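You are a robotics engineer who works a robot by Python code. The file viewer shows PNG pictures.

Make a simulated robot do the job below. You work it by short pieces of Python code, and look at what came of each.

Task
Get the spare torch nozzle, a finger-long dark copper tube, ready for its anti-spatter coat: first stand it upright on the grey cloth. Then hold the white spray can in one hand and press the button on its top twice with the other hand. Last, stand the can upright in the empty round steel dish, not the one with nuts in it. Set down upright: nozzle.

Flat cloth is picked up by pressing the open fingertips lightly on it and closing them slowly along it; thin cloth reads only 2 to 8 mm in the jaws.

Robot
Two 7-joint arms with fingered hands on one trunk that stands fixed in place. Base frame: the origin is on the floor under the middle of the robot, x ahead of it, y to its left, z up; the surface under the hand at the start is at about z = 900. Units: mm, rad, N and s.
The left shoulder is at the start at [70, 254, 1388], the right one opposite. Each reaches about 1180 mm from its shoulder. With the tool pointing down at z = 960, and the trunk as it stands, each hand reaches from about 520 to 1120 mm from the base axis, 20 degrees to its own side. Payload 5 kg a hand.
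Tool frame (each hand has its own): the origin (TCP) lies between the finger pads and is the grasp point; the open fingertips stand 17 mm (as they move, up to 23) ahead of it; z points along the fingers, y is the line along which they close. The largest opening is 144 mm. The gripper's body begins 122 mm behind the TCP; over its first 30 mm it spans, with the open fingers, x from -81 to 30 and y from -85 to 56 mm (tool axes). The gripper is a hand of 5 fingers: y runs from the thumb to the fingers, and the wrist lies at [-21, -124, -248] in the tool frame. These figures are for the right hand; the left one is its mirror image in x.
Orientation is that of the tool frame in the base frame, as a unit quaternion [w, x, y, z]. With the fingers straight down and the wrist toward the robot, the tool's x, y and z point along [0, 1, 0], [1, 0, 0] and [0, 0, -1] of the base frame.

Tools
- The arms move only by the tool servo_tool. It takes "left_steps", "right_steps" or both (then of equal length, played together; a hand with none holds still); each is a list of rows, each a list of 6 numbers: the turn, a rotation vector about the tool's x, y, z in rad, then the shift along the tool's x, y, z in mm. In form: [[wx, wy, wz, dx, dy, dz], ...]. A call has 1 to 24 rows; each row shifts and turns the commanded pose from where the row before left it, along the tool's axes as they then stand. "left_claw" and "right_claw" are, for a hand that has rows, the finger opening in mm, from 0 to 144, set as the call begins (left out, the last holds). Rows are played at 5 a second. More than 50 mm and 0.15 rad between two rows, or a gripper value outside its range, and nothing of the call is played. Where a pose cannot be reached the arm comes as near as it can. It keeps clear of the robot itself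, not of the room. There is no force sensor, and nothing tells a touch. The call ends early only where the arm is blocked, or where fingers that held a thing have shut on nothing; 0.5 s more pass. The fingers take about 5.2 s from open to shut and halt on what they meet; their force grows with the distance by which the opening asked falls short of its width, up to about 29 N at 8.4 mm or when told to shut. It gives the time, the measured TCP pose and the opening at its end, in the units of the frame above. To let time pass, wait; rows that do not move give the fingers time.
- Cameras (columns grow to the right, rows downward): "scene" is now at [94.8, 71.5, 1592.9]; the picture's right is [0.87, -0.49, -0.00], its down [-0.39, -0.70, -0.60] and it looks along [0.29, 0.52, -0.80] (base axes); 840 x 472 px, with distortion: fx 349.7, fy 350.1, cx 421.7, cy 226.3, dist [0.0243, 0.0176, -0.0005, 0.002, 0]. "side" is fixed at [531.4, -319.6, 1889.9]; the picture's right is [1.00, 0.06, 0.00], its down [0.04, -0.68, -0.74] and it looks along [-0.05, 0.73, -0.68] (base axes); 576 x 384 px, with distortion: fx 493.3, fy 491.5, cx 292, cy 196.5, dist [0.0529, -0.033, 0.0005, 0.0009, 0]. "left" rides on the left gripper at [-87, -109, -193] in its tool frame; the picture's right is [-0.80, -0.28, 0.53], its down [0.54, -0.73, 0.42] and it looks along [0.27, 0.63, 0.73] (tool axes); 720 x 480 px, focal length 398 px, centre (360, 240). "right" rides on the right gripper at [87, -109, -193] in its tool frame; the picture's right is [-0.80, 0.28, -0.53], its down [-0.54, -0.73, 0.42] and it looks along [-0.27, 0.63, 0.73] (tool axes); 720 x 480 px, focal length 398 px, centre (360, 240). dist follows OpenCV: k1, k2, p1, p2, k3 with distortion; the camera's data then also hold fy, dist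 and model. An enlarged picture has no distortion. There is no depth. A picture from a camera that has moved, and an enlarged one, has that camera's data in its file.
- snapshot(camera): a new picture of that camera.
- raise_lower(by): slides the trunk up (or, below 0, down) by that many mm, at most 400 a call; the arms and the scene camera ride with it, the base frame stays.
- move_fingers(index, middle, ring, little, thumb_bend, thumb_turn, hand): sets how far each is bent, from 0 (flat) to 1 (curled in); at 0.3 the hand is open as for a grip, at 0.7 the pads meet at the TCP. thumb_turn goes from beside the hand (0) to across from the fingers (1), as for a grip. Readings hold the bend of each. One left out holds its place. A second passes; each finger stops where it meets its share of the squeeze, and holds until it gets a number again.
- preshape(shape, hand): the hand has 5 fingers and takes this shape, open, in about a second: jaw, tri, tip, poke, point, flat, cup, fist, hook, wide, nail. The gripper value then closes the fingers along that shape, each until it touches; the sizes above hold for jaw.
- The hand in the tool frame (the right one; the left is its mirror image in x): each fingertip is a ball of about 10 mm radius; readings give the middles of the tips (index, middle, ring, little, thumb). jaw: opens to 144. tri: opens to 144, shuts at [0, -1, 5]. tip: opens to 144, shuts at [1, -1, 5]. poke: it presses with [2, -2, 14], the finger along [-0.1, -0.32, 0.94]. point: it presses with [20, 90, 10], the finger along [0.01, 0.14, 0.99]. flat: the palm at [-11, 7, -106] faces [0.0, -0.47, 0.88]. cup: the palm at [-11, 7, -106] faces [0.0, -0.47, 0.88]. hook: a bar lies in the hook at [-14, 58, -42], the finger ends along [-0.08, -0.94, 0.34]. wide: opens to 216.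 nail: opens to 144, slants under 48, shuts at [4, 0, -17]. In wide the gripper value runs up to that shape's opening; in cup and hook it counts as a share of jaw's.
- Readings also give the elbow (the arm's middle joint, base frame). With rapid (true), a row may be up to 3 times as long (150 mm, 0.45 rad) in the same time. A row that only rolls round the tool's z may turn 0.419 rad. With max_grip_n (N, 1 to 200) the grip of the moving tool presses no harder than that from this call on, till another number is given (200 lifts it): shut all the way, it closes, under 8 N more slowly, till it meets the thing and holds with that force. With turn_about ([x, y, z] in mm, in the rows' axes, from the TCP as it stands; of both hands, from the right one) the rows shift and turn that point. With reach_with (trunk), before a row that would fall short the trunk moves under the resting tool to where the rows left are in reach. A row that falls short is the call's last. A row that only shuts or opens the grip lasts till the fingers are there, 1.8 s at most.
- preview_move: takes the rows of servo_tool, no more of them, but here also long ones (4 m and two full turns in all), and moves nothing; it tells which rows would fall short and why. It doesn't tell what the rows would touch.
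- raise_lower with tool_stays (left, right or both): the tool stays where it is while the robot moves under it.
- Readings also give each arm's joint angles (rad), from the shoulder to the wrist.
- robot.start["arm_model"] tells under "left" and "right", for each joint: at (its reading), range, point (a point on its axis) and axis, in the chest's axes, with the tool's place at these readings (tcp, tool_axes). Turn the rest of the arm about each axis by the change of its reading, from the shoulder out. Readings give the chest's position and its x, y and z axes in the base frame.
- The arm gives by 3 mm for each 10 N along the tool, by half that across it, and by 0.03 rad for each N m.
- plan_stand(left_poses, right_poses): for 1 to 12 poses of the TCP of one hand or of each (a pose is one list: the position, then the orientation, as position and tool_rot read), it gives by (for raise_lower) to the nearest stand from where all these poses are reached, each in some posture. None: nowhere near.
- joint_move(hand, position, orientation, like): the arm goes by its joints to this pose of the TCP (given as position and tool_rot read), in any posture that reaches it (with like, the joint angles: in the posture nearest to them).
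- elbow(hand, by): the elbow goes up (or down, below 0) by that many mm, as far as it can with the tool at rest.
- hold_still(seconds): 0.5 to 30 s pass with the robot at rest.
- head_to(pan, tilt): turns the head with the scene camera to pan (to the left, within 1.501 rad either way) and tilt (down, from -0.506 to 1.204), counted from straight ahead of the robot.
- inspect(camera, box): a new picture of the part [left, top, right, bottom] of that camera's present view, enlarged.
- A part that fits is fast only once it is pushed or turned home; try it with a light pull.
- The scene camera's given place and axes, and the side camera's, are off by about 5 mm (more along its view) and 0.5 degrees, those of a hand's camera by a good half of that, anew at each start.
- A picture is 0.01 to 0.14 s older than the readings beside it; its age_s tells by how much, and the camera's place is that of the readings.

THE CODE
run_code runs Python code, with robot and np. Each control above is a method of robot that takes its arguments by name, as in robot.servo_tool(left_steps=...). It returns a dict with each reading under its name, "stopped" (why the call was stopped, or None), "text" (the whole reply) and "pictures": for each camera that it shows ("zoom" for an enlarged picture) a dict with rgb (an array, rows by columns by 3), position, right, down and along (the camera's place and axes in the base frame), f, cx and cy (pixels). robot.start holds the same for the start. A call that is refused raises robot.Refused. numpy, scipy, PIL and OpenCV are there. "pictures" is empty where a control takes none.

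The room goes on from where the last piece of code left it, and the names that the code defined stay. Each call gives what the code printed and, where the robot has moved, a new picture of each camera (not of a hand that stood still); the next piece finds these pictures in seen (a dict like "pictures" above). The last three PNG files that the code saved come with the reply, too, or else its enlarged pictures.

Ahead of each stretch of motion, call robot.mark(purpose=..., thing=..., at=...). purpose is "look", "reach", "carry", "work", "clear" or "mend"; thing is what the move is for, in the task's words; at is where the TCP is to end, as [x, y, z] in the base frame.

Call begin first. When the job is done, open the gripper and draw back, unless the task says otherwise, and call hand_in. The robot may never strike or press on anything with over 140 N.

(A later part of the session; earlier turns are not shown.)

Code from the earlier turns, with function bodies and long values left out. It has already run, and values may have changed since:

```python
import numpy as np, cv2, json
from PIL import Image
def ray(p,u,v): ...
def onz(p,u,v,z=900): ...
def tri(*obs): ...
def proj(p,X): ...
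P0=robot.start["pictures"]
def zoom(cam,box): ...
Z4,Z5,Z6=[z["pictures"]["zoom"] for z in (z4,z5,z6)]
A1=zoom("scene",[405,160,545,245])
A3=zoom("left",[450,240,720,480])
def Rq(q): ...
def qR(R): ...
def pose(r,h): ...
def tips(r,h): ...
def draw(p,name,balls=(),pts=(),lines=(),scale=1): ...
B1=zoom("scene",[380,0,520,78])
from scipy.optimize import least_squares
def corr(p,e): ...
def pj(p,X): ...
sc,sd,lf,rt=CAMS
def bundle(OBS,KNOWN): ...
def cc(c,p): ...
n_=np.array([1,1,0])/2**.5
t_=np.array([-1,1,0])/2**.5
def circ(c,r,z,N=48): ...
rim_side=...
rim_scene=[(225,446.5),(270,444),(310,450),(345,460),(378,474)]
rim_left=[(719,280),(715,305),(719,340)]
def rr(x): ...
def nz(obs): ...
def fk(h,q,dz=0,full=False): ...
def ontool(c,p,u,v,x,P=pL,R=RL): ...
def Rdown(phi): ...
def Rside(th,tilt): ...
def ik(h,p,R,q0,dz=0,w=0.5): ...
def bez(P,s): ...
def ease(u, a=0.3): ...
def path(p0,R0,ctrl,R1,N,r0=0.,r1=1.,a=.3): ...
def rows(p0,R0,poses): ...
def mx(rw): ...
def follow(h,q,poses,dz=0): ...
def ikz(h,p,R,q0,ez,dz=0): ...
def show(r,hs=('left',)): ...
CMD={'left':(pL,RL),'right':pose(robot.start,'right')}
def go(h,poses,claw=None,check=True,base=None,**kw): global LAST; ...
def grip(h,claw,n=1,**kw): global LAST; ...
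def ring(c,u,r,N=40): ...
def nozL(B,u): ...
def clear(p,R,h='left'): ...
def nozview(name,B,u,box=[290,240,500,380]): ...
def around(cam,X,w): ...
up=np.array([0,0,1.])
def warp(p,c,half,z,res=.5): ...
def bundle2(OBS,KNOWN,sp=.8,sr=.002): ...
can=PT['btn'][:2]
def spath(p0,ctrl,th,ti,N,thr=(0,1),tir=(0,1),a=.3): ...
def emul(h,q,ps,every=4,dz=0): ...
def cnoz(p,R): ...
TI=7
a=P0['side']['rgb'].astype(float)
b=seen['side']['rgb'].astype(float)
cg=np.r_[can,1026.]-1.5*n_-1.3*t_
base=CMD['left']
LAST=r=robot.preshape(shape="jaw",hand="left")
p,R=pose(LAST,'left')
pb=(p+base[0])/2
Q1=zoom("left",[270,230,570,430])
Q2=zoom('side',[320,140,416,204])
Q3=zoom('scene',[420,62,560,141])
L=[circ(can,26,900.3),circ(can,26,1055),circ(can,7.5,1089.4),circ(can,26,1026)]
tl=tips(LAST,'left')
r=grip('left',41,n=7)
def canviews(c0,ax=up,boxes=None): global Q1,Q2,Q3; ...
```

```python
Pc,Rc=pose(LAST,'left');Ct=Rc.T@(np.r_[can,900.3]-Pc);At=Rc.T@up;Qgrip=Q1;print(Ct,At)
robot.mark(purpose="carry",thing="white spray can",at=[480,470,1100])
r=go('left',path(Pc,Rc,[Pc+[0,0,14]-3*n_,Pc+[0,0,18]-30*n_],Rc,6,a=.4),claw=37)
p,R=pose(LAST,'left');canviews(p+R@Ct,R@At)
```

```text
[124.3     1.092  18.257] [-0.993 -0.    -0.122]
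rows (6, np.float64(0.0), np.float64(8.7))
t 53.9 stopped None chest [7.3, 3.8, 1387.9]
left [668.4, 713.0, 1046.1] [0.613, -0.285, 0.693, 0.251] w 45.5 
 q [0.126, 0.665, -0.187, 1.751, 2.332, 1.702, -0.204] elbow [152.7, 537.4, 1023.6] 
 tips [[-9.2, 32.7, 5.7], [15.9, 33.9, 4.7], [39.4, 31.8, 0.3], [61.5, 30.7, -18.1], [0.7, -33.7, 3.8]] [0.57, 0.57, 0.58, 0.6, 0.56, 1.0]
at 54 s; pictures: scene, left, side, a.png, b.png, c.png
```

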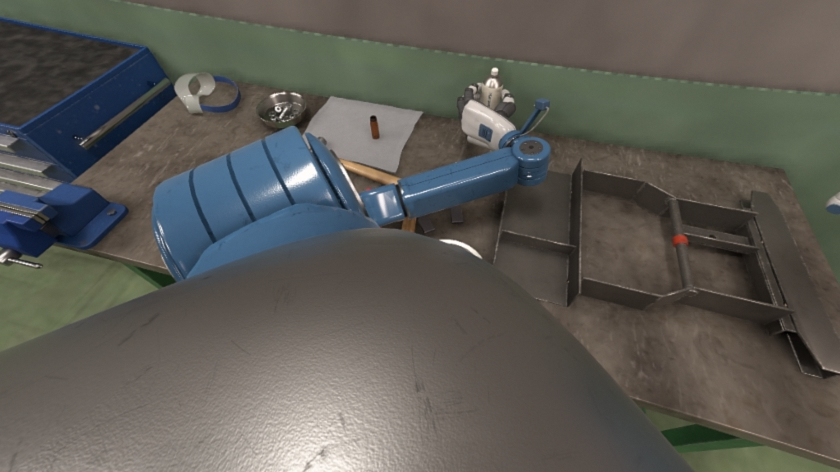

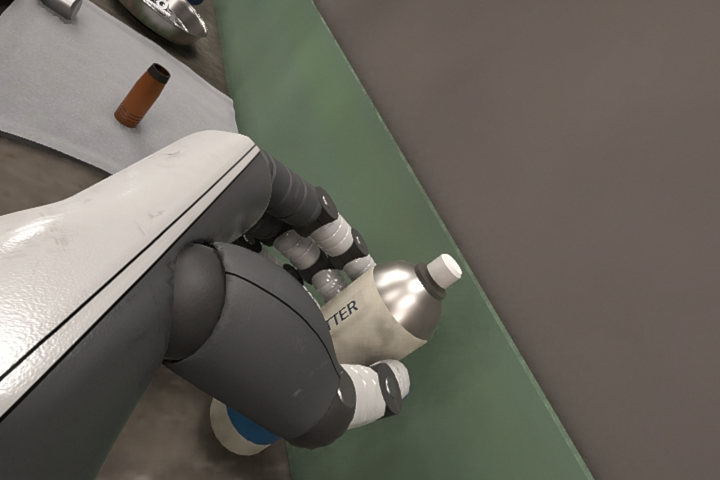

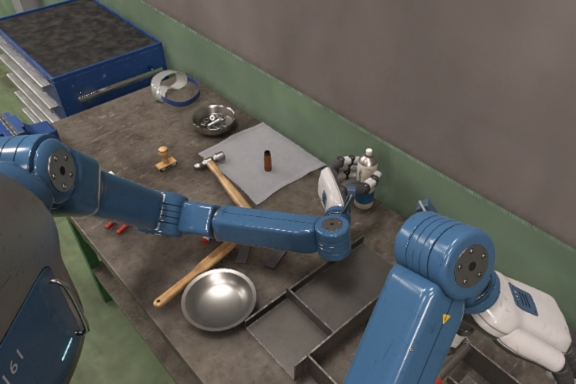

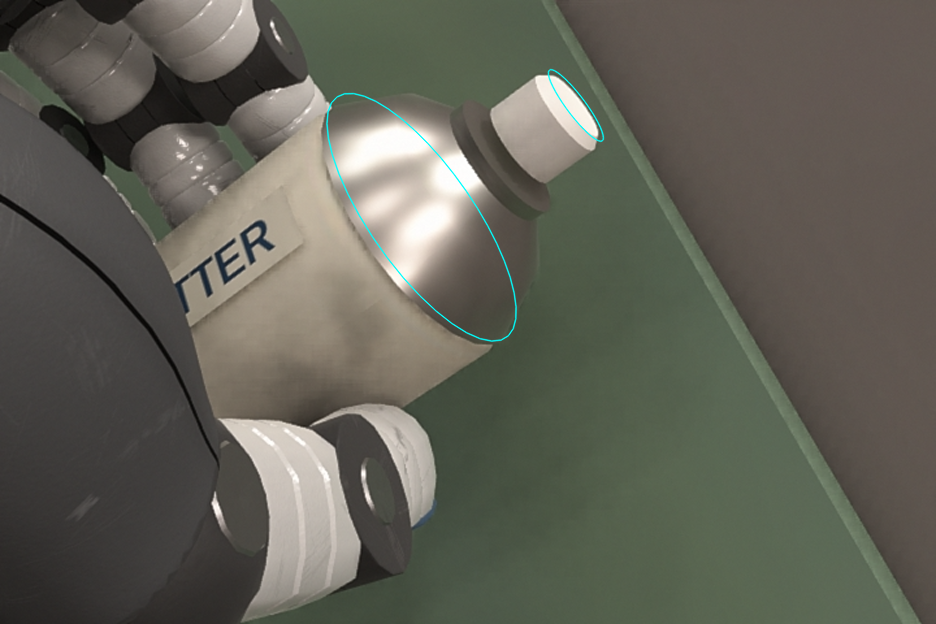

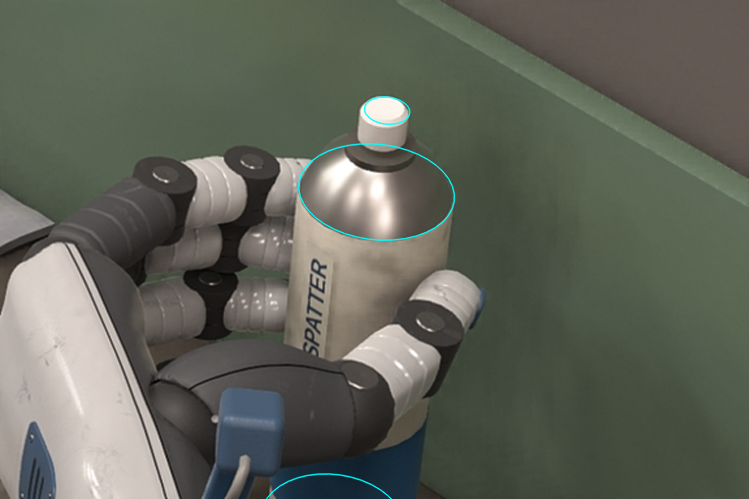

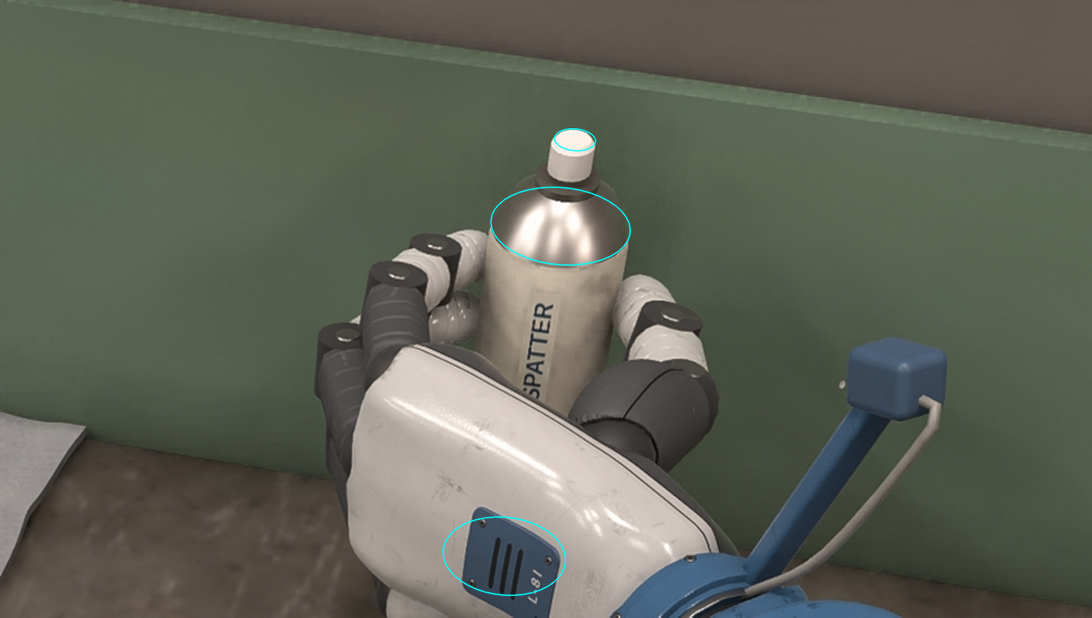

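```python
LAST=r=robot.raise_lower(by=110);show(r,('left','right'))
DZ=r['chest position'][2]-1388
def rr(x):
    r=[]
    for c,p,L_ in((sd,Z4,rim_side),(sc,A1,rim_scene),(lf,A3,rim_left)):
        for u,v in L_: r.append(np.linalg.norm(onz(cc(c,p),u,v,x[2])[:2]-x[:2])-x[3])
    return r
dish=least_squares(rr,[310,350,930,90]).x;print('dish',dish)
p,R=pose(LAST,'left');qn=np.array(LAST['left_joint angles'])
for thp,thd in((-10,-30),(-20,-45),(-30,-60)):
    sq=[(np.array([490,490,1100.]),Rside(thp,TI)),(np.r_[dish[:2],1070.],Rside(thd,TI)),(np.r_[dish[:2],1026.],Rside(thd,TI)),(np.r_[dish[:2],1060.]-90*Rside(thd,0)[:,2],Rside(thd,TI))]
    print(thp,thd,robot.preview_move(left_steps=rows(p,R,sq))['text'].split('\n')[0])
    q=qn;a0,b0=p,R
    for a,b in sq: q=emul('left',q,path(a0,b0,[a],b,10),5,DZ);a0,b0=a,b
pr,Rr=pose(LAST,'right')
for ph in(0,30,60,90):
    sq=[(np.array([490,490,1210.]),Rdown(ph)),(np.array([490,490,1160.]),Rdown(ph))]
    print('R',ph,robot.preview_move(right_steps=rows(pr,Rr,sq))['text'].split('\n')[0]);emul('right',np.array(LAST['right_joint angles']),path(pr,Rr,[sq[0][0]],sq[0][1],10),10,DZ)
```

```text
t 55.8 stopped None chest [8.5, 4.6, 1497.6]
left [668.8, 713.7, 1154.1] [0.613, -0.285, 0.693, 0.252] w 44.8 
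 q [0.126, 0.663, -0.188, 1.749, 2.33, 1.702, -0.202] elbow [151.7, 534.9, 1129.8] 
 tips [[-8.7, 33.0, 5.4], [16.6, 32.7, 5.6], [39.4, 31.8, 0.3], [61.5, 30.7, -18.1], [0.0, -34.9, 4.4]] [0.57, 0.57, 0.58, 0.6, 0.56, 1.0]
right [800.8, 72.5, 1331.3] [0.001, 0.707, 0.707, -0.003] w 143.7 
 q [1.056, -0.031, -0.658, 1.607, 0.237, -1.944, 0.714] elbow [489.3, -216.1, 1293.2] 
 tips [[10.0, 80.9, 5.5], [-16.5, 82.1, 5.8], [-39.3, 83.6, -0.1], [-60.5, 79.5, -26.3], [-0.6, -83.5, 2.4]] [0.3, 0.3, 0.3, 0.3, 0.3, 0.97]
dish [318.725 360.98  927.068  87.58 ]
-10 -30 every row is in reach
    [ 579.  602. 1127.] [-0.358  0.839 -0.163  2.126  2.346  1.453 -0.025] 0 [  -8.  598. 1189.]
    [ 490.  490. 1100.] [-0.796  1.035 -0.154  2.266  2.07   1.19   0.313] 0 [ -79.  653. 1303.]
    [ 404.  425. 1085.] [-0.999  1.069 -0.218  2.304  1.788  1.189  0.467] 0 [-106.  660. 1344.]
    [ 319.  361. 1070.] [-1.106  1.079 -0.346  2.288  1.5    1.203  0.574] 0 [-122.  660. 1365.]
    [ 319.  361. 1048.] [-1.056  1.04  -0.378  2.234  1.478  1.178  0.596] 0 [-129.  651. 1348.]
    [ 319.  361. 1026.] [-1.01   1.005 -0.407  2.178  1.456  1.158  0.619] 0 [-135.  641. 1331.]
    [ 280.  384. 1043.] [-1.15   1.082 -0.37   2.194  1.419  1.262  0.689] 0 [-127.  661. 1374.]
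    [ 241.  406. 1060.] [-1.152  1.264 -0.54   2.196  1.443  1.505  0.735] 0 [ -62.  694. 1406.]
-20 -45 every row is in reach
    [ 579.  602. 1127.] [-0.426  0.888 -0.126  2.136  2.359  1.362  0.023] 0 [ -21.  614. 1212.]
    [ 490.  490. 1100.] [-0.947  1.106 -0.019  2.225  1.972  1.016  0.474] 0 [ -80.  672. 1346.]
    [ 404.  425. 1085.] [-1.152  1.252 -0.111  2.245  1.676  1.126  0.69 ] 0 [ -53.  697. 1405.]
    [ 319.  361. 1070.] [-1.152  1.335 -0.342  2.224  1.413  1.209  0.771] 0 [ -26.  706. 1419.]
    [ 319.  361. 1048.] [-1.084  1.266 -0.377  2.172  1.375  1.153  0.794] 0 [ -49.  696. 1398.]
    [ 319.  361. 1026.] [-1.024  1.208 -0.409  2.119  1.338  1.111  0.819] 0 [ -66.  686. 1377.]
    [ 287.  393. 1043.] [-1.152  1.339 -0.405  2.119  1.347  1.282  0.871] 0 [ -27.  706. 1419.]
    [ 255.  425. 1060.] [-1.152  1.492 -0.561  2.106  1.377  1.498  0.912] 0 [  32.  719. 1448.]
-30 -60 every row is in reach
    [ 579.  602. 1127.] [-0.499  0.935 -0.082  2.138  2.361  1.267  0.076] 0 [ -33.  629. 1235.]
    [ 490.  490. 1100.] [-1.073  1.13   0.128  2.165  1.803  0.83   0.668] 0 [ -85.  679. 1374.]
    [ 404.  425. 1085.] [-1.152  0.789  0.274  2.165  0.988  0.451  1.208] 0 [-211.  593. 1336.]
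    [ 319.  361. 1070.] [-1.152  0.513  0.369  2.143 -0.226  0.538  2.227] 0 [-283.  494. 1305.]
    [ 319.  361. 1048.] [-1.116  0.505  0.337  2.093 -0.235  0.56   2.211] 0 [-278.  490. 1291.]
    [ 319.  361. 1026.] [-1.08   0.497  0.307  2.041 -0.244  0.584  2.196] 0 [-272.  486. 1277.]
    [ 296.  400. 1043.] [-1.152  0.512  0.397  2.025 -0.21   0.659  2.224] 0 [-283.  495. 1305.]
    [ 274.  439. 1060.] [-1.152  0.419  0.539  1.997 -0.382  0.774  2.433] 0 [-301.  461. 1300.]
R 0 right hand would fall short: row 1, 2 (row 1: joint 2 at its end (1 is at the shoulder); short by 95.0 mm and 0.0 rad; no clear posture reaches the last pose from here; with reach_with the robot looks for a place from which the rows are in reach)
    [ 490.  490. 1210.] [ 1.435 -0.401 -1.571  1.481  0.807 -1.645  1.818] 64 [ 484.  -39. 1441.]
R 30 right hand would fall short: row 1, 2 (row 1: the arm would meet the other arm; short by 35.0 mm and 0.035 rad; no clear posture reaches the last pose from here; with reach_with the robot looks for a place from which the rows are in reach)
    [ 490.  490. 1210.] [ 1.442 -0.401 -1.571  1.451  0.815 -1.415  1.361] 18 [ 484.  -39. 1444.]
R 60 every row is in reach
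    [ 490.  490. 1210.] [ 1.114 -0.401 -1.282  1.412  0.692 -1.387  0.573] 0 [ 450.  -40. 1323.]
R 90 every row is in reach
    [ 490.  490. 1210.] [ 1.104 -0.401 -1.193  1.291  1.012 -1.295 -0.078] 0 [ 450.  -41. 1322.]
at 56 s; pictures: scene, right, left, side
```

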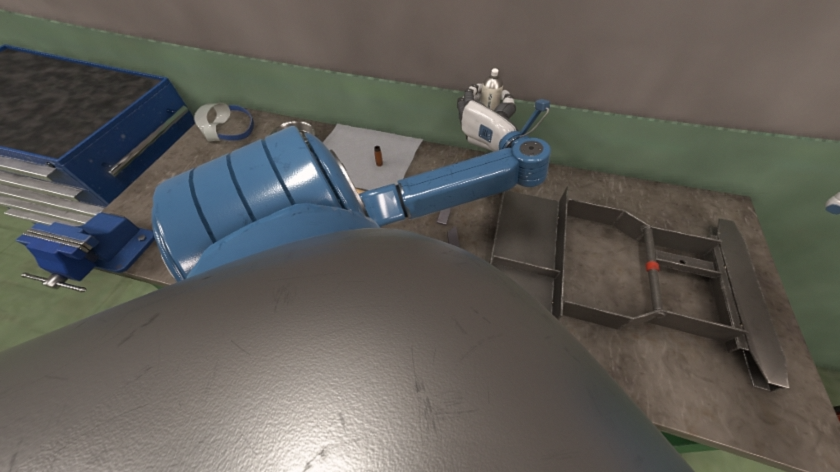

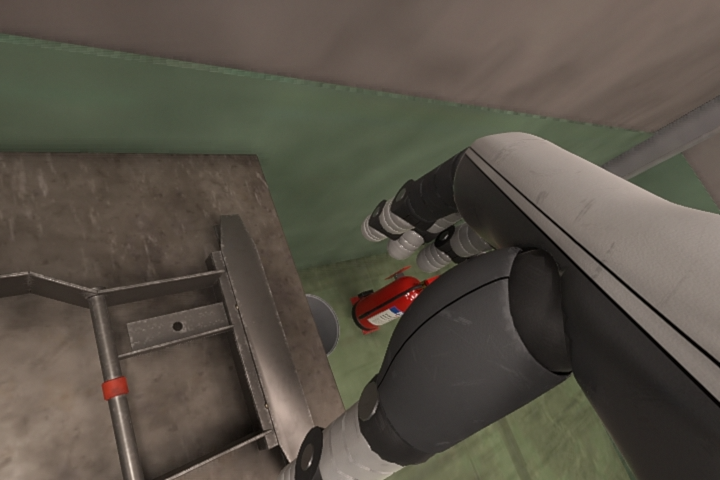

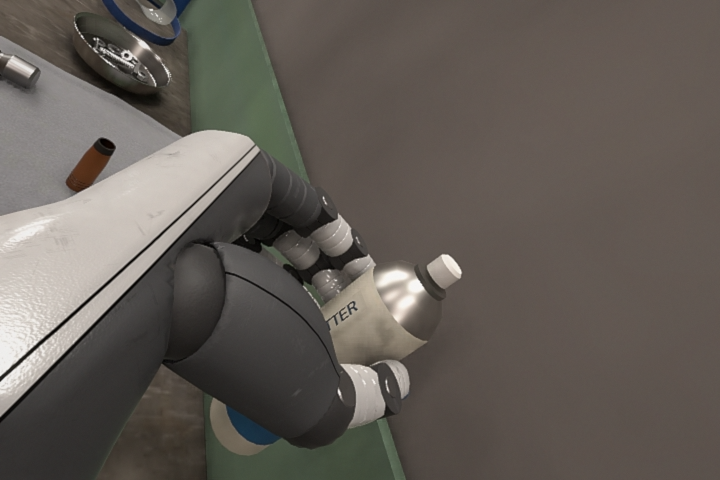

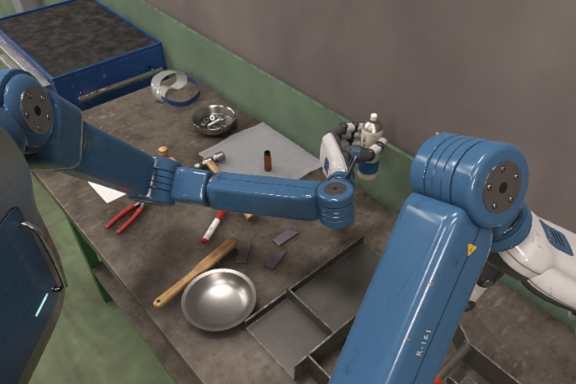

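```python
p,R=pose(LAST,'left');pr,Rr=pose(LAST,'right')
Pp=np.array([520,395,1110.]);Rpz=Rside(-15,TI)
btn=Pp+Rpz@(Ct+At*189);RR=Rdown(70);POKE=np.array([2,-2,14.])
pre=btn+[0,0,22]-RR@POKE
psl=path(p,R,[Pp],Rpz,18,a=.35);psr=path(pr,Rr,[[640,220,1320],pre+[0,0,70],pre],RR,18,r1=.9,a=.35)
rl,rr_=rows(p,R,psl),rows(pr,Rr,psr);print(mx(rl),mx(rr_),btn,pre)
emul('right',np.array(LAST['right_joint angles']),psr,6,DZ);emul('left',np.array(LAST['left_joint angles']),psl,6,DZ)
t=robot.preview_move(left_steps=rl,right_steps=rr_)['text'];print(t)
if t.startswith('every'):
    robot.mark(purpose="reach",thing="button on top of the white spray can",at=[float(v) for v in pre-[0,0,22]])
    LAST=r=robot.preshape(shape="poke",hand="right");show(r,('right',))
    LAST=r=robot.servo_tool(left_steps=rl,right_steps=rr_);show(r,('left','right'));CMD={'left':psl[-1],'right':psr[-1]}
```

```text
(18, np.float64(0.078), np.float64(26.4)) (18, np.float64(0.101), np.float64(34.4)) [ 523.083  395.246 1173.401] [ 525.647  396.441 1209.401]
    [ 711.  163. 1321.] [ 0.996 -0.094 -0.724  1.716  0.383 -1.888  0.55 ] 0 [ 474. -187. 1268.]
    [ 581.  318. 1282.] [ 0.932 -0.243 -0.871  1.692  0.584 -1.721  0.269] 0 [ 443. -115. 1249.]
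    [ 526.  396. 1209.] [ 0.856 -0.311 -0.999  1.585  0.61  -1.558  0.131] 0 [ 413.  -83. 1226.]
    [ 628.  625. 1142.] [-0.112  0.736 -0.215  2.     2.349  1.587 -0.151] 0 [  66.  562. 1144.]
    [ 561.  483. 1122.] [-0.428  0.886 -0.303  2.252  2.232  1.359  0.017] 0 [ -25.  609. 1207.]
    [ 520.  395. 1110.] [-0.548  0.974 -0.39   2.316  2.075  1.204  0.133] 0 [ -44.  633. 1247.]
every row is in reach
left fingertips at the last pose, as now bent (base frame): [[536.0, 425.0, 1118.0], [532.0, 426.0, 1094.0], [524.0, 427.0, 1072.0], [505.0, 431.0, 1052.0], [515.0, 360.0, 1110.0]]
right fingertips at the last pose, as now bent (base frame): [[542.0, 475.0, 1209.0], [566.0, 467.0, 1208.0], [588.0, 460.0, 1214.0], [608.0, 450.0, 1240.0], [495.0, 318.0, 1210.0]]
t 57.4 stopped None chest [8.0, 4.5, 1497.7]
right [798.6, 72.8, 1332.7] [0.001, 0.707, 0.707, -0.002] w 0.0 
 q [1.054, -0.031, -0.658, 1.611, 0.236, -1.946, 0.716] elbow [489.3, -216.1, 1293.2] 
 tips [[4.2, 2.4, 4.7], [-13.9, -5.0, -64.3], [-34.8, -10.9, -71.6], [-53.4, -11.9, -82.9], [12.4, -0.6, -55.3]] [0.71, 0.92, 0.92, 0.94, 1.0, 0.96]
t 62.2 stopped None chest [5.8, 4.8, 1497.3]
left [517.7, 394.2, 1111.0] [0.656, 0.098, 0.743, -0.088] w 45.2 
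 q [-0.565, 0.969, -0.384, 2.332, 2.063, 1.208, 0.126] elbow [-49.8, 631.7, 1247.7] 
 tips [[-9.0, 33.0, 6.5], [16.6, 32.7, 5.6], [39.4, 31.8, 0.3], [61.5, 30.7, -18.1], [0.0, -34.9, 4.4]] [0.57, 0.57, 0.58, 0.6, 0.56, 1.0]
right [523.4, 395.6, 1213.4] [0.001, 0.172, 0.985, 0.001] w 0.0 
 q [1.477, -0.113, -1.557, 1.618, 1.127, -1.042, 0.595] elbow [527.6, -164.3, 1456.9] 
 tips [[3.4, 0.7, 4.3], [-12.8, -4.9, -67.1], [-34.8, -10.1, -79.2], [-52.6, -12.0, -86.5], [8.8, -3.7, -59.3]] [0.71, 0.93, 0.95, 0.96, 1.0, 1.0]
at 62 s; pictures: scene, right, left, side
```

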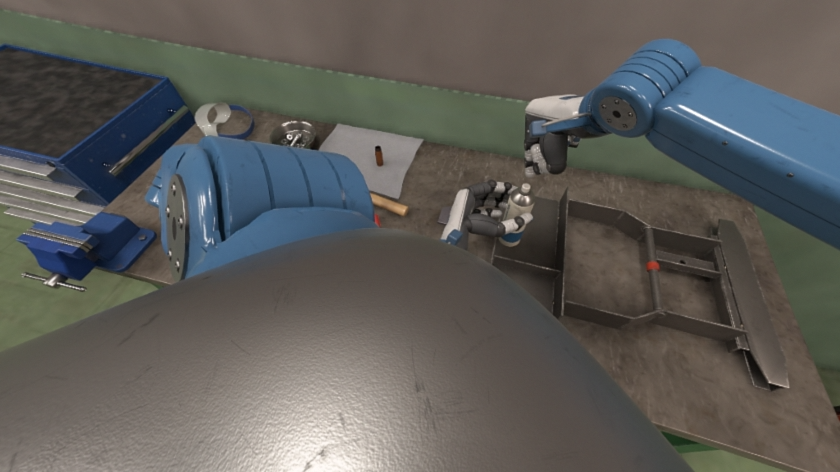

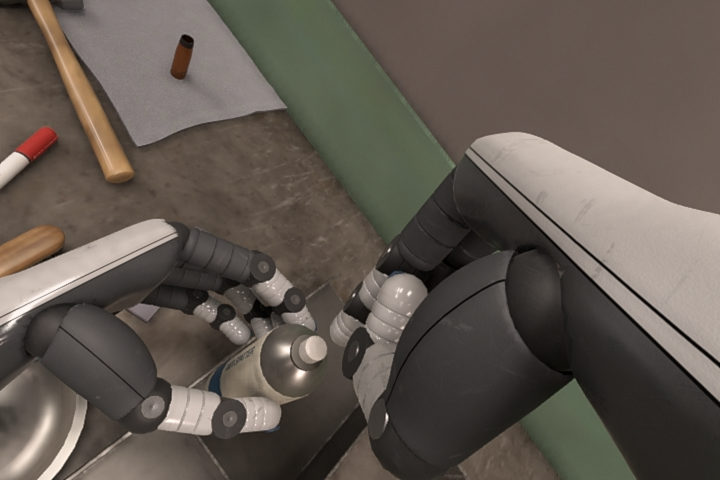

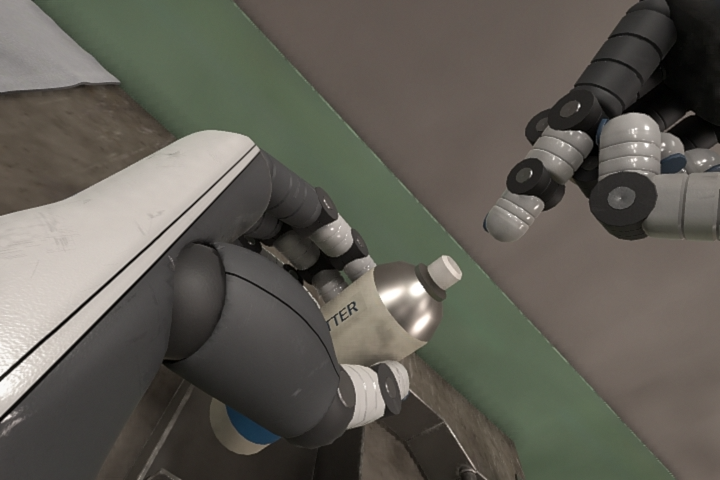

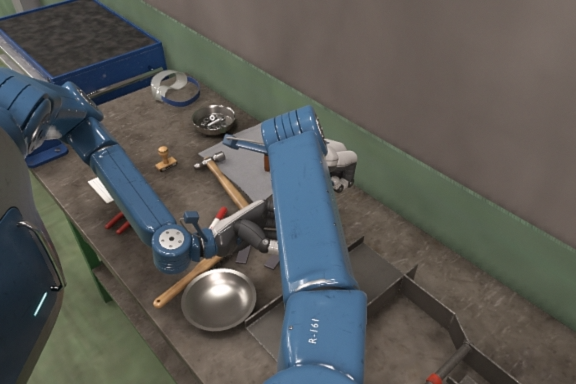

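```python
p,R=pose(LAST,'left');btn=p+R@(Ct+At*189);ft=tips(LAST,'right')[0];print(btn,ft)
U1=zoom("left",[385,180,565,300]);U2=zoom("right",[265,295,385,375]);U3=zoom("scene",[455,140,595,219])
for nm,c,Q in(('a',lf,U1),('b',rt,U2),('c',sc,U3)):
    draw(cc(c,Q),nm+'.png',lines=[ring(btn,up,7.5)],balls=[(ft,8.7)]);print(proj(cc(c,Q),[btn,ft]))
```

```text
[ 520.927  394.543 1174.394] [ 520.448  397.418 1209.096]
[[286.779 339.33 ]
 [492.85  166.437]]
[[329.196 281.069]
 [489.37  167.554]]
[[437.321 271.666]
 [455.919 193.786]]
at 62 s; pictures: a.png, b.png, c.png
```

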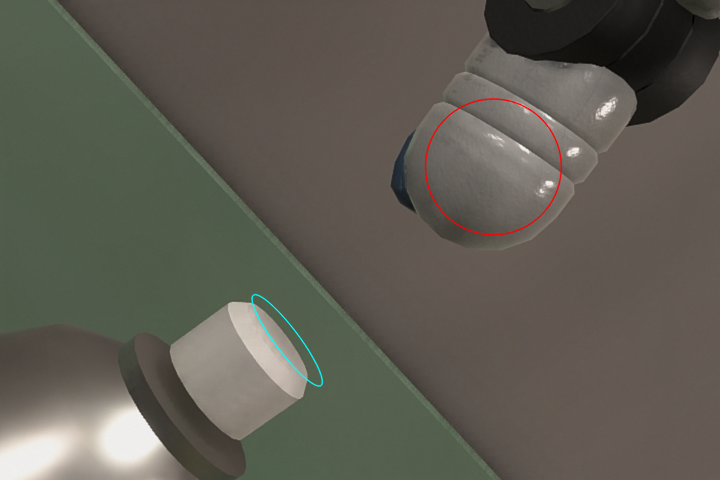

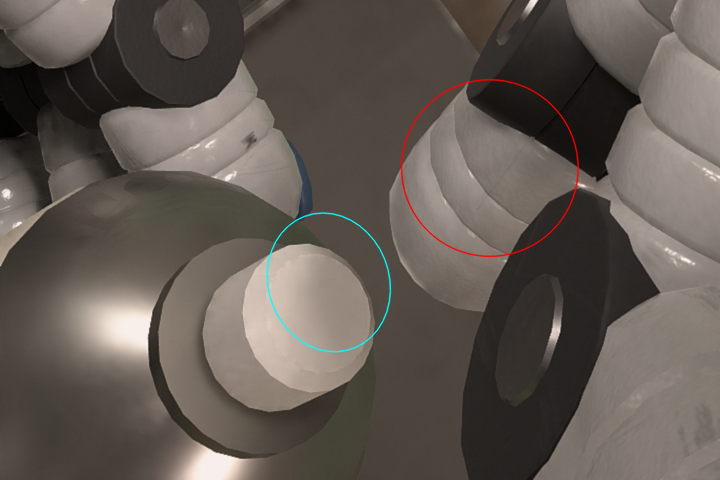

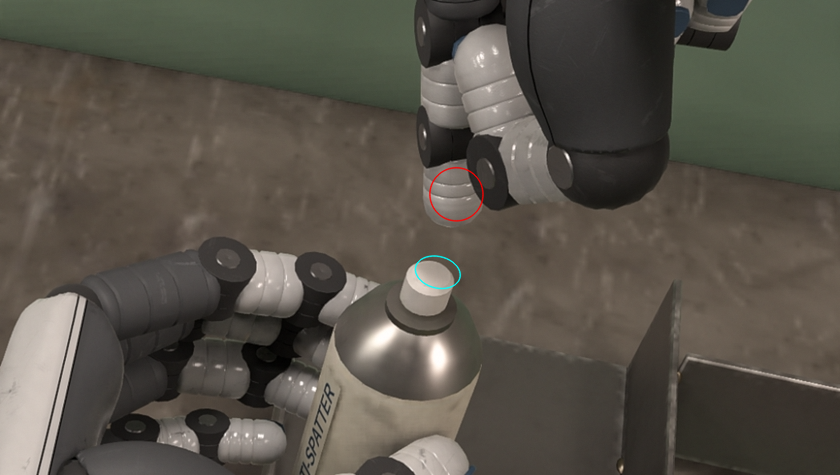

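```python
u1,u2,u3=cc(lf,U1),cc(rt,U2),cc(sc,U3)
bt,e=tri((u1,277,341),(u2,320,313),(u3,430.5,275));print(bt,e)
fb,e=tri((u1,486,172),(u2,486,213),(u3,451.5,198));print(fb,e,bt-fb)
print(tri((u1,277,341),(u3,430.5,275))[0]-tri((u1,486,172),(u3,451.5,198))[0])
print(tri((u1,277,341),(u2,320,313))[0]-tri((u1,486,172),(u2,486,213))[0])
```

```text
[ 519.346  393.59  1173.567] [1.1, 2.6, 1.6]
[ 519.635  395.832 1208.035] [1.2, 2.9, 1.7] [ -0.289  -2.243 -34.469]
[ -0.351  -2.408 -34.375]
[ -0.251  -2.192 -34.613]
at 62 s; pictures: none, as the robot has not moved
```

```python
pr,Rr=pose(LAST,'right');touch=pr+[-0.3,-2.2,-25]
robot.mark(purpose="work",thing="button on top of the white spray can",at=[float(v) for v in touch-[0,0,9]])
ps=path(pr,Rr,[pr+[-.3,-2.2,-8],pr+[-.3,-2.2,-16],touch-[0,0,7]],Rr,7,a=.4)
r=go('right',ps);show(r,('left',))
BOX=[385,215,520,305]
def btnview(nm):
    Z=zoom("left",[385,180,565,300]);Image.fromarray(Z['rgb']).save(nm+'.png');return Z
V1=btnview('a');W1=zoom("scene",[455,150,595,229]);Image.fromarray(W1['rgb']).save('b.png')
```

```text
rows (7, np.float64(0.0), np.float64(6.5))
t 64.1 stopped None chest [5.8, 4.9, 1497.3]
right [521.9, 393.8, 1184.2] [0.0, 0.173, 0.985, 0.001] w 0.0 
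 q [1.438, -0.112, -1.583, 1.614, 1.086, -1.019, 0.6] elbow [526.5, -167.6, 1435.5] 
 tips [[3.9, 0.2, 4.5], [-12.8, -4.9, -67.1], [-34.8, -10.1, -79.2], [-52.6, -12.0, -86.5], [8.8, -3.7, -59.3]] [0.71, 0.93, 0.95, 0.96, 1.0, 1.0]
t 64.1 stopped None chest [5.8, 4.9, 1497.3]
left [517.7, 394.4, 1109.5] [0.655, 0.098, 0.744, -0.088] w 45.1 
 q [-0.565, 0.969, -0.386, 2.328, 2.061, 1.206, 0.127] elbow [-48.1, 632.1, 1247.4] 
 tips [[-9.0, 33.0, 6.5], [16.7, 33.8, 6.1], [39.4, 31.8, 0.3], [61.5, 30.7, -18.1], [1.5, -35.4, 3.3]] [0.57, 0.57, 0.58, 0.6, 0.57, 1.0]
at 64 s; pictures: scene, right, side, a.png, b.png
```

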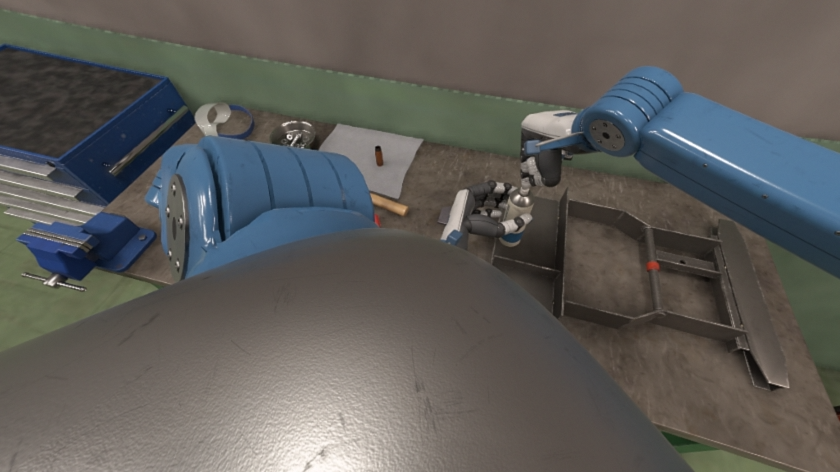

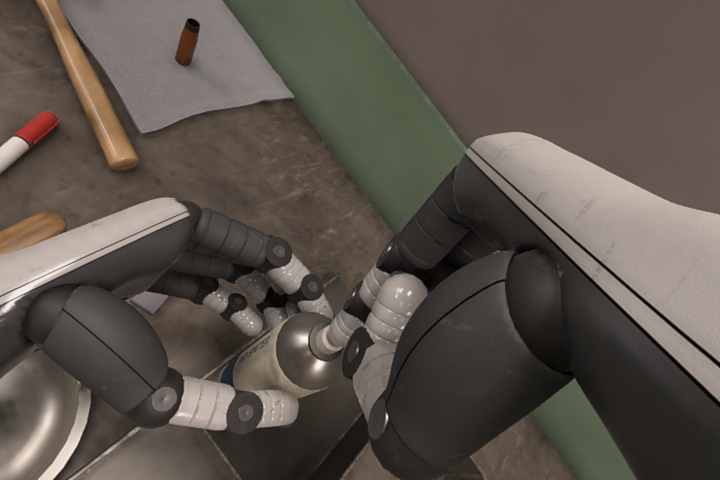

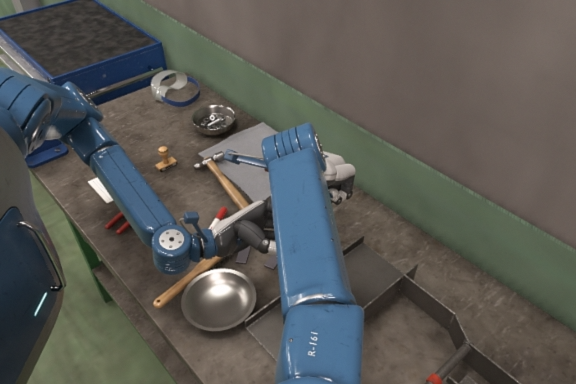

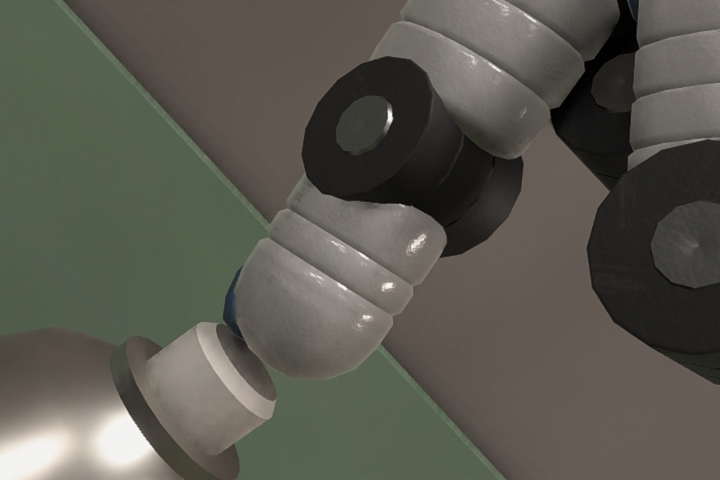

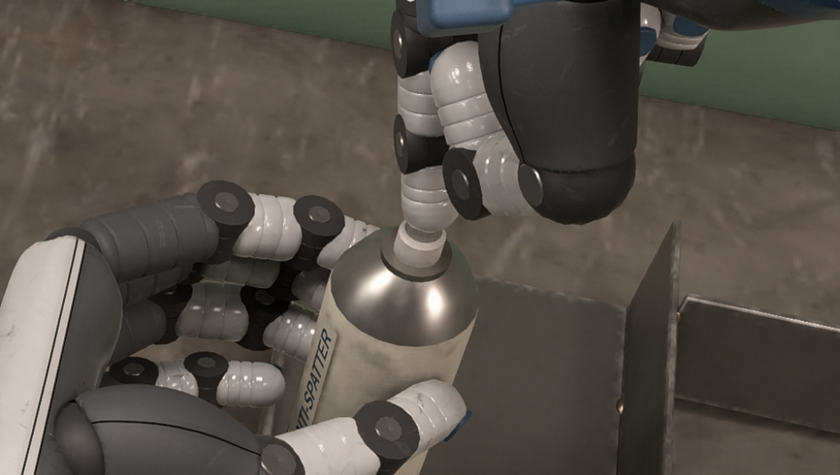

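```python
LAST=r=robot.servo_tool(right_steps=[[0,0,0,0,0,1.5]]*2);show(r,('left','right'))
V2=btnview('a')
```

```text
t 65.0 stopped None chest [5.9, 4.8, 1497.3]
left [518.0, 394.3, 1109.1] [0.655, 0.098, 0.744, -0.088] w 44.5 
 q [-0.564, 0.967, -0.386, 2.328, 2.061, 1.206, 0.126] elbow [-48.1, 632.1, 1247.4] 
 tips [[-7.9, 32.1, 6.3], [17.0, 32.7, 6.2], [37.7, 31.8, 0.6], [61.5, 30.7, -18.1], [2.2, -35.2, 4.0]] [0.58, 0.57, 0.58, 0.6, 0.6, 1.0]
right [521.1, 394.6, 1181.5] [-0.001, 0.172, 0.985, 0.002] w 0.0 
 q [1.435, -0.11, -1.585, 1.614, 1.084, -1.016, 0.6] elbow [526.6, -168.6, 1435.2] 
 tips [[3.5, -0.9, 4.1], [-12.8, -4.9, -67.1], [-34.8, -10.1, -79.2], [-52.6, -12.0, -86.5], [9.0, -4.6, -58.1]] [0.71, 0.93, 0.95, 0.96, 1.0, 1.0]
at 65 s; pictures: scene, side, a.png
```

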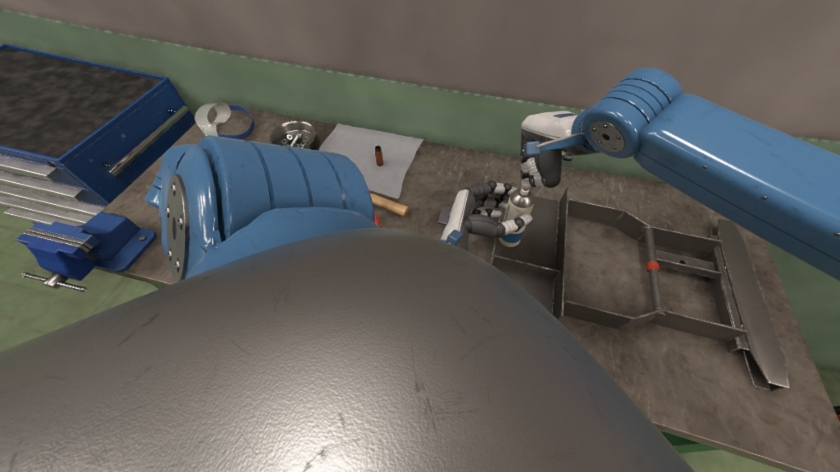

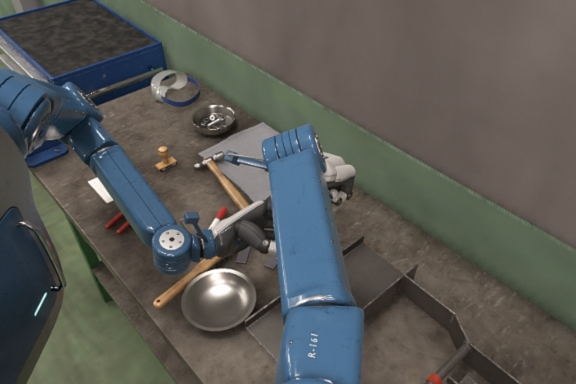

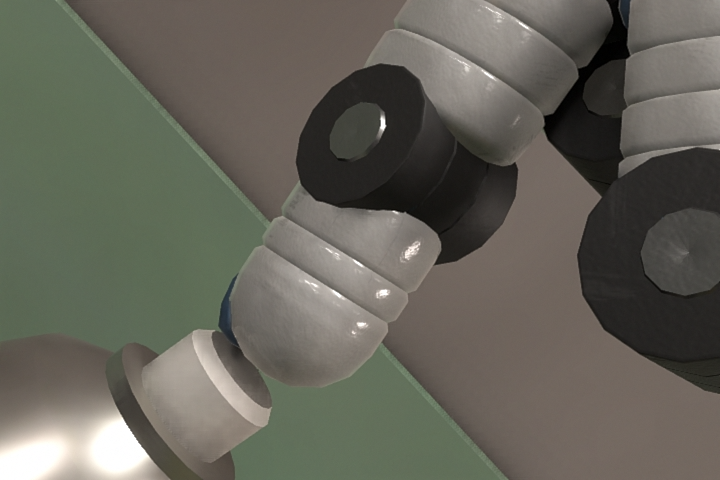

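```python
LAST=r=robot.servo_tool(right_steps=[[0,0,0,0,0,-d] for d in(4,8,4)]);show(r,('left','right'))
V3=btnview('a')
```

```text
t 66.1 stopped None chest [5.9, 5.0, 1497.5]
left [519.5, 396.5, 1111.5] [0.656, 0.099, 0.743, -0.087] w 44.9 
 q [-0.564, 0.969, -0.384, 2.33, 2.061, 1.208, 0.126] elbow [-49.7, 630.4, 1248.7] 
 tips [[-8.7, 32.6, 5.8], [14.5, 33.0, 4.9], [37.9, 30.4, 0.2], [61.5, 30.7, -18.1], [-1.4, -34.7, 3.5]] [0.57, 0.57, 0.59, 0.6, 0.57, 1.0]
right [522.4, 395.9, 1193.6] [0.001, 0.172, 0.985, 0.0] w 0.0 
 q [1.456, -0.112, -1.58, 1.618, 1.101, -1.023, 0.604] elbow [528.0, -165.6, 1443.0] 
 tips [[2.4, 2.0, 5.1], [-12.8, -4.9, -67.1], [-34.8, -10.1, -79.2], [-52.6, -12.0, -86.5], [9.0, -4.6, -58.1]] [0.71, 0.93, 0.95, 0.96, 1.0, 1.0]
at 66 s; pictures: scene, right, side, a.png
```

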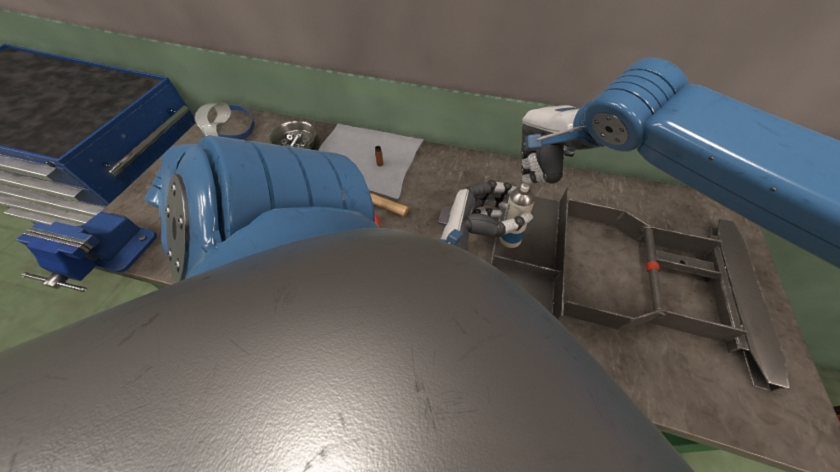

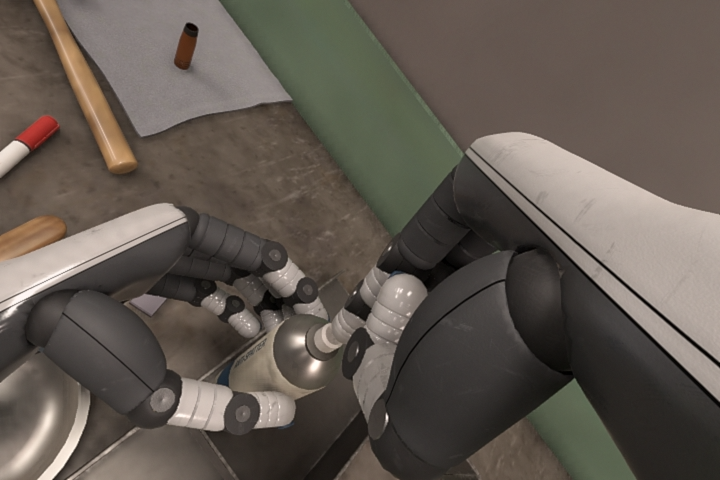

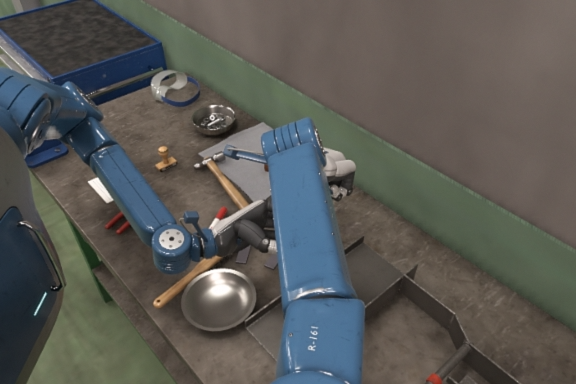

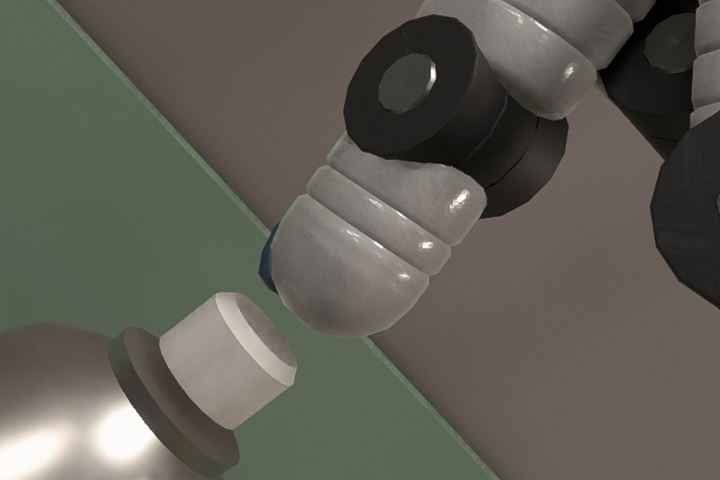

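```python
U2b=zoom("right",[265,295,385,375]);U3b=zoom("scene",[455,140,595,219])
```

```text
at 66 s; pictures: 162_zoom.png, 163_zoom.png
```

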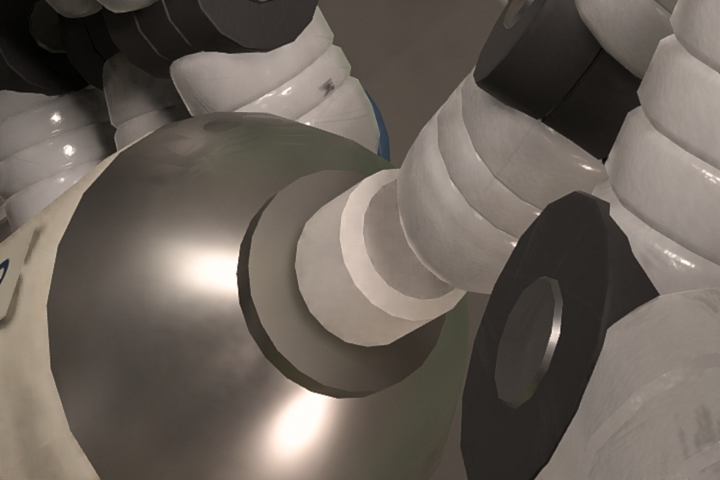

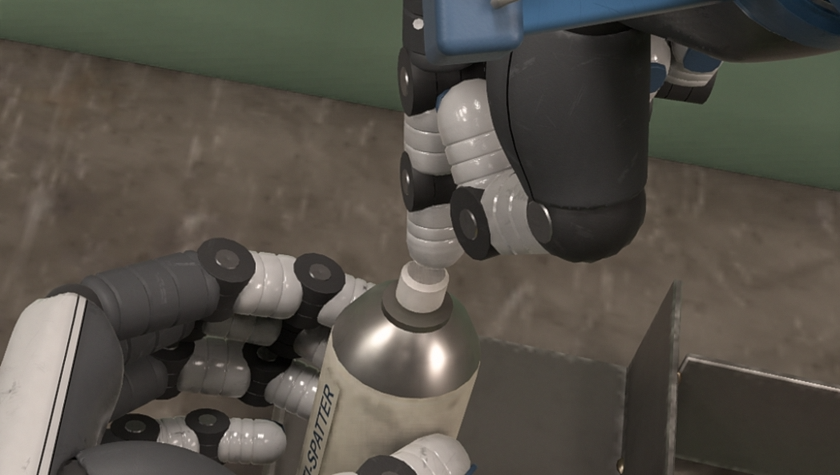

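```python
u1,u2,u3=cc(lf,V3),cc(rt,U2b),cc(sc,U3b)
bt,e=tri((u1,265,332),(u2,417,238),(u3,425,272));print(bt,e)
fb,e=tri((u1,349,262),(u2,495,196),(u3,436,238));print(fb,e,bt-fb)
pr,Rr=pose(LAST,'right');dxy=np.clip((bt-fb)[:2],-2,2)
ps=path(pr,Rr,[pr+np.r_[dxy,-3],pr+np.r_[dxy,-15.5]],Rr,5,a=.4)
r=go('right',ps);show(r,('left',))
V4=btnview('a')
```

```text
[ 520.142  397.06  1171.851] [0.3, 1.6, 1.4]
[ 521.141  398.178 1186.427] [0.6, 1.9, 1.4] [ -0.999  -1.118 -14.576]
rows (5, np.float64(0.0), np.float64(4.4))
t 67.5 stopped None chest [5.8, 4.8, 1497.6]
right [520.7, 391.5, 1181.7] [0.0, 0.173, 0.985, 0.002] w 0.0 
 q [1.44, -0.105, -1.59, 1.623, 1.084, -1.012, 0.607] elbow [528.8, -168.2, 1438.6] 
 tips [[4.0, -0.4, 3.8], [-12.8, -4.9, -67.1], [-34.8, -10.1, -79.2], [-52.6, -12.0, -86.5], [9.0, -4.6, -58.1]] [0.71, 0.93, 0.95, 0.96, 1.0, 1.0]
t 67.5 stopped None chest [5.8, 4.8, 1497.6]
left [519.0, 394.9, 1108.4] [0.655, 0.099, 0.744, -0.087] w 45.2 
 q [-0.562, 0.965, -0.387, 2.327, 2.059, 1.206, 0.126] elbow [-51.4, 630.3, 1244.3] 
 tips [[-7.9, 32.6, 5.9], [17.1, 32.6, 6.2], [38.6, 31.9, -0.7], [61.5, 30.7, -18.1], [2.3, -34.5, 3.5]] [0.58, 0.57, 0.58, 0.6, 0.59, 1.0]
at 67 s; pictures: scene, right, side, a.png
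```

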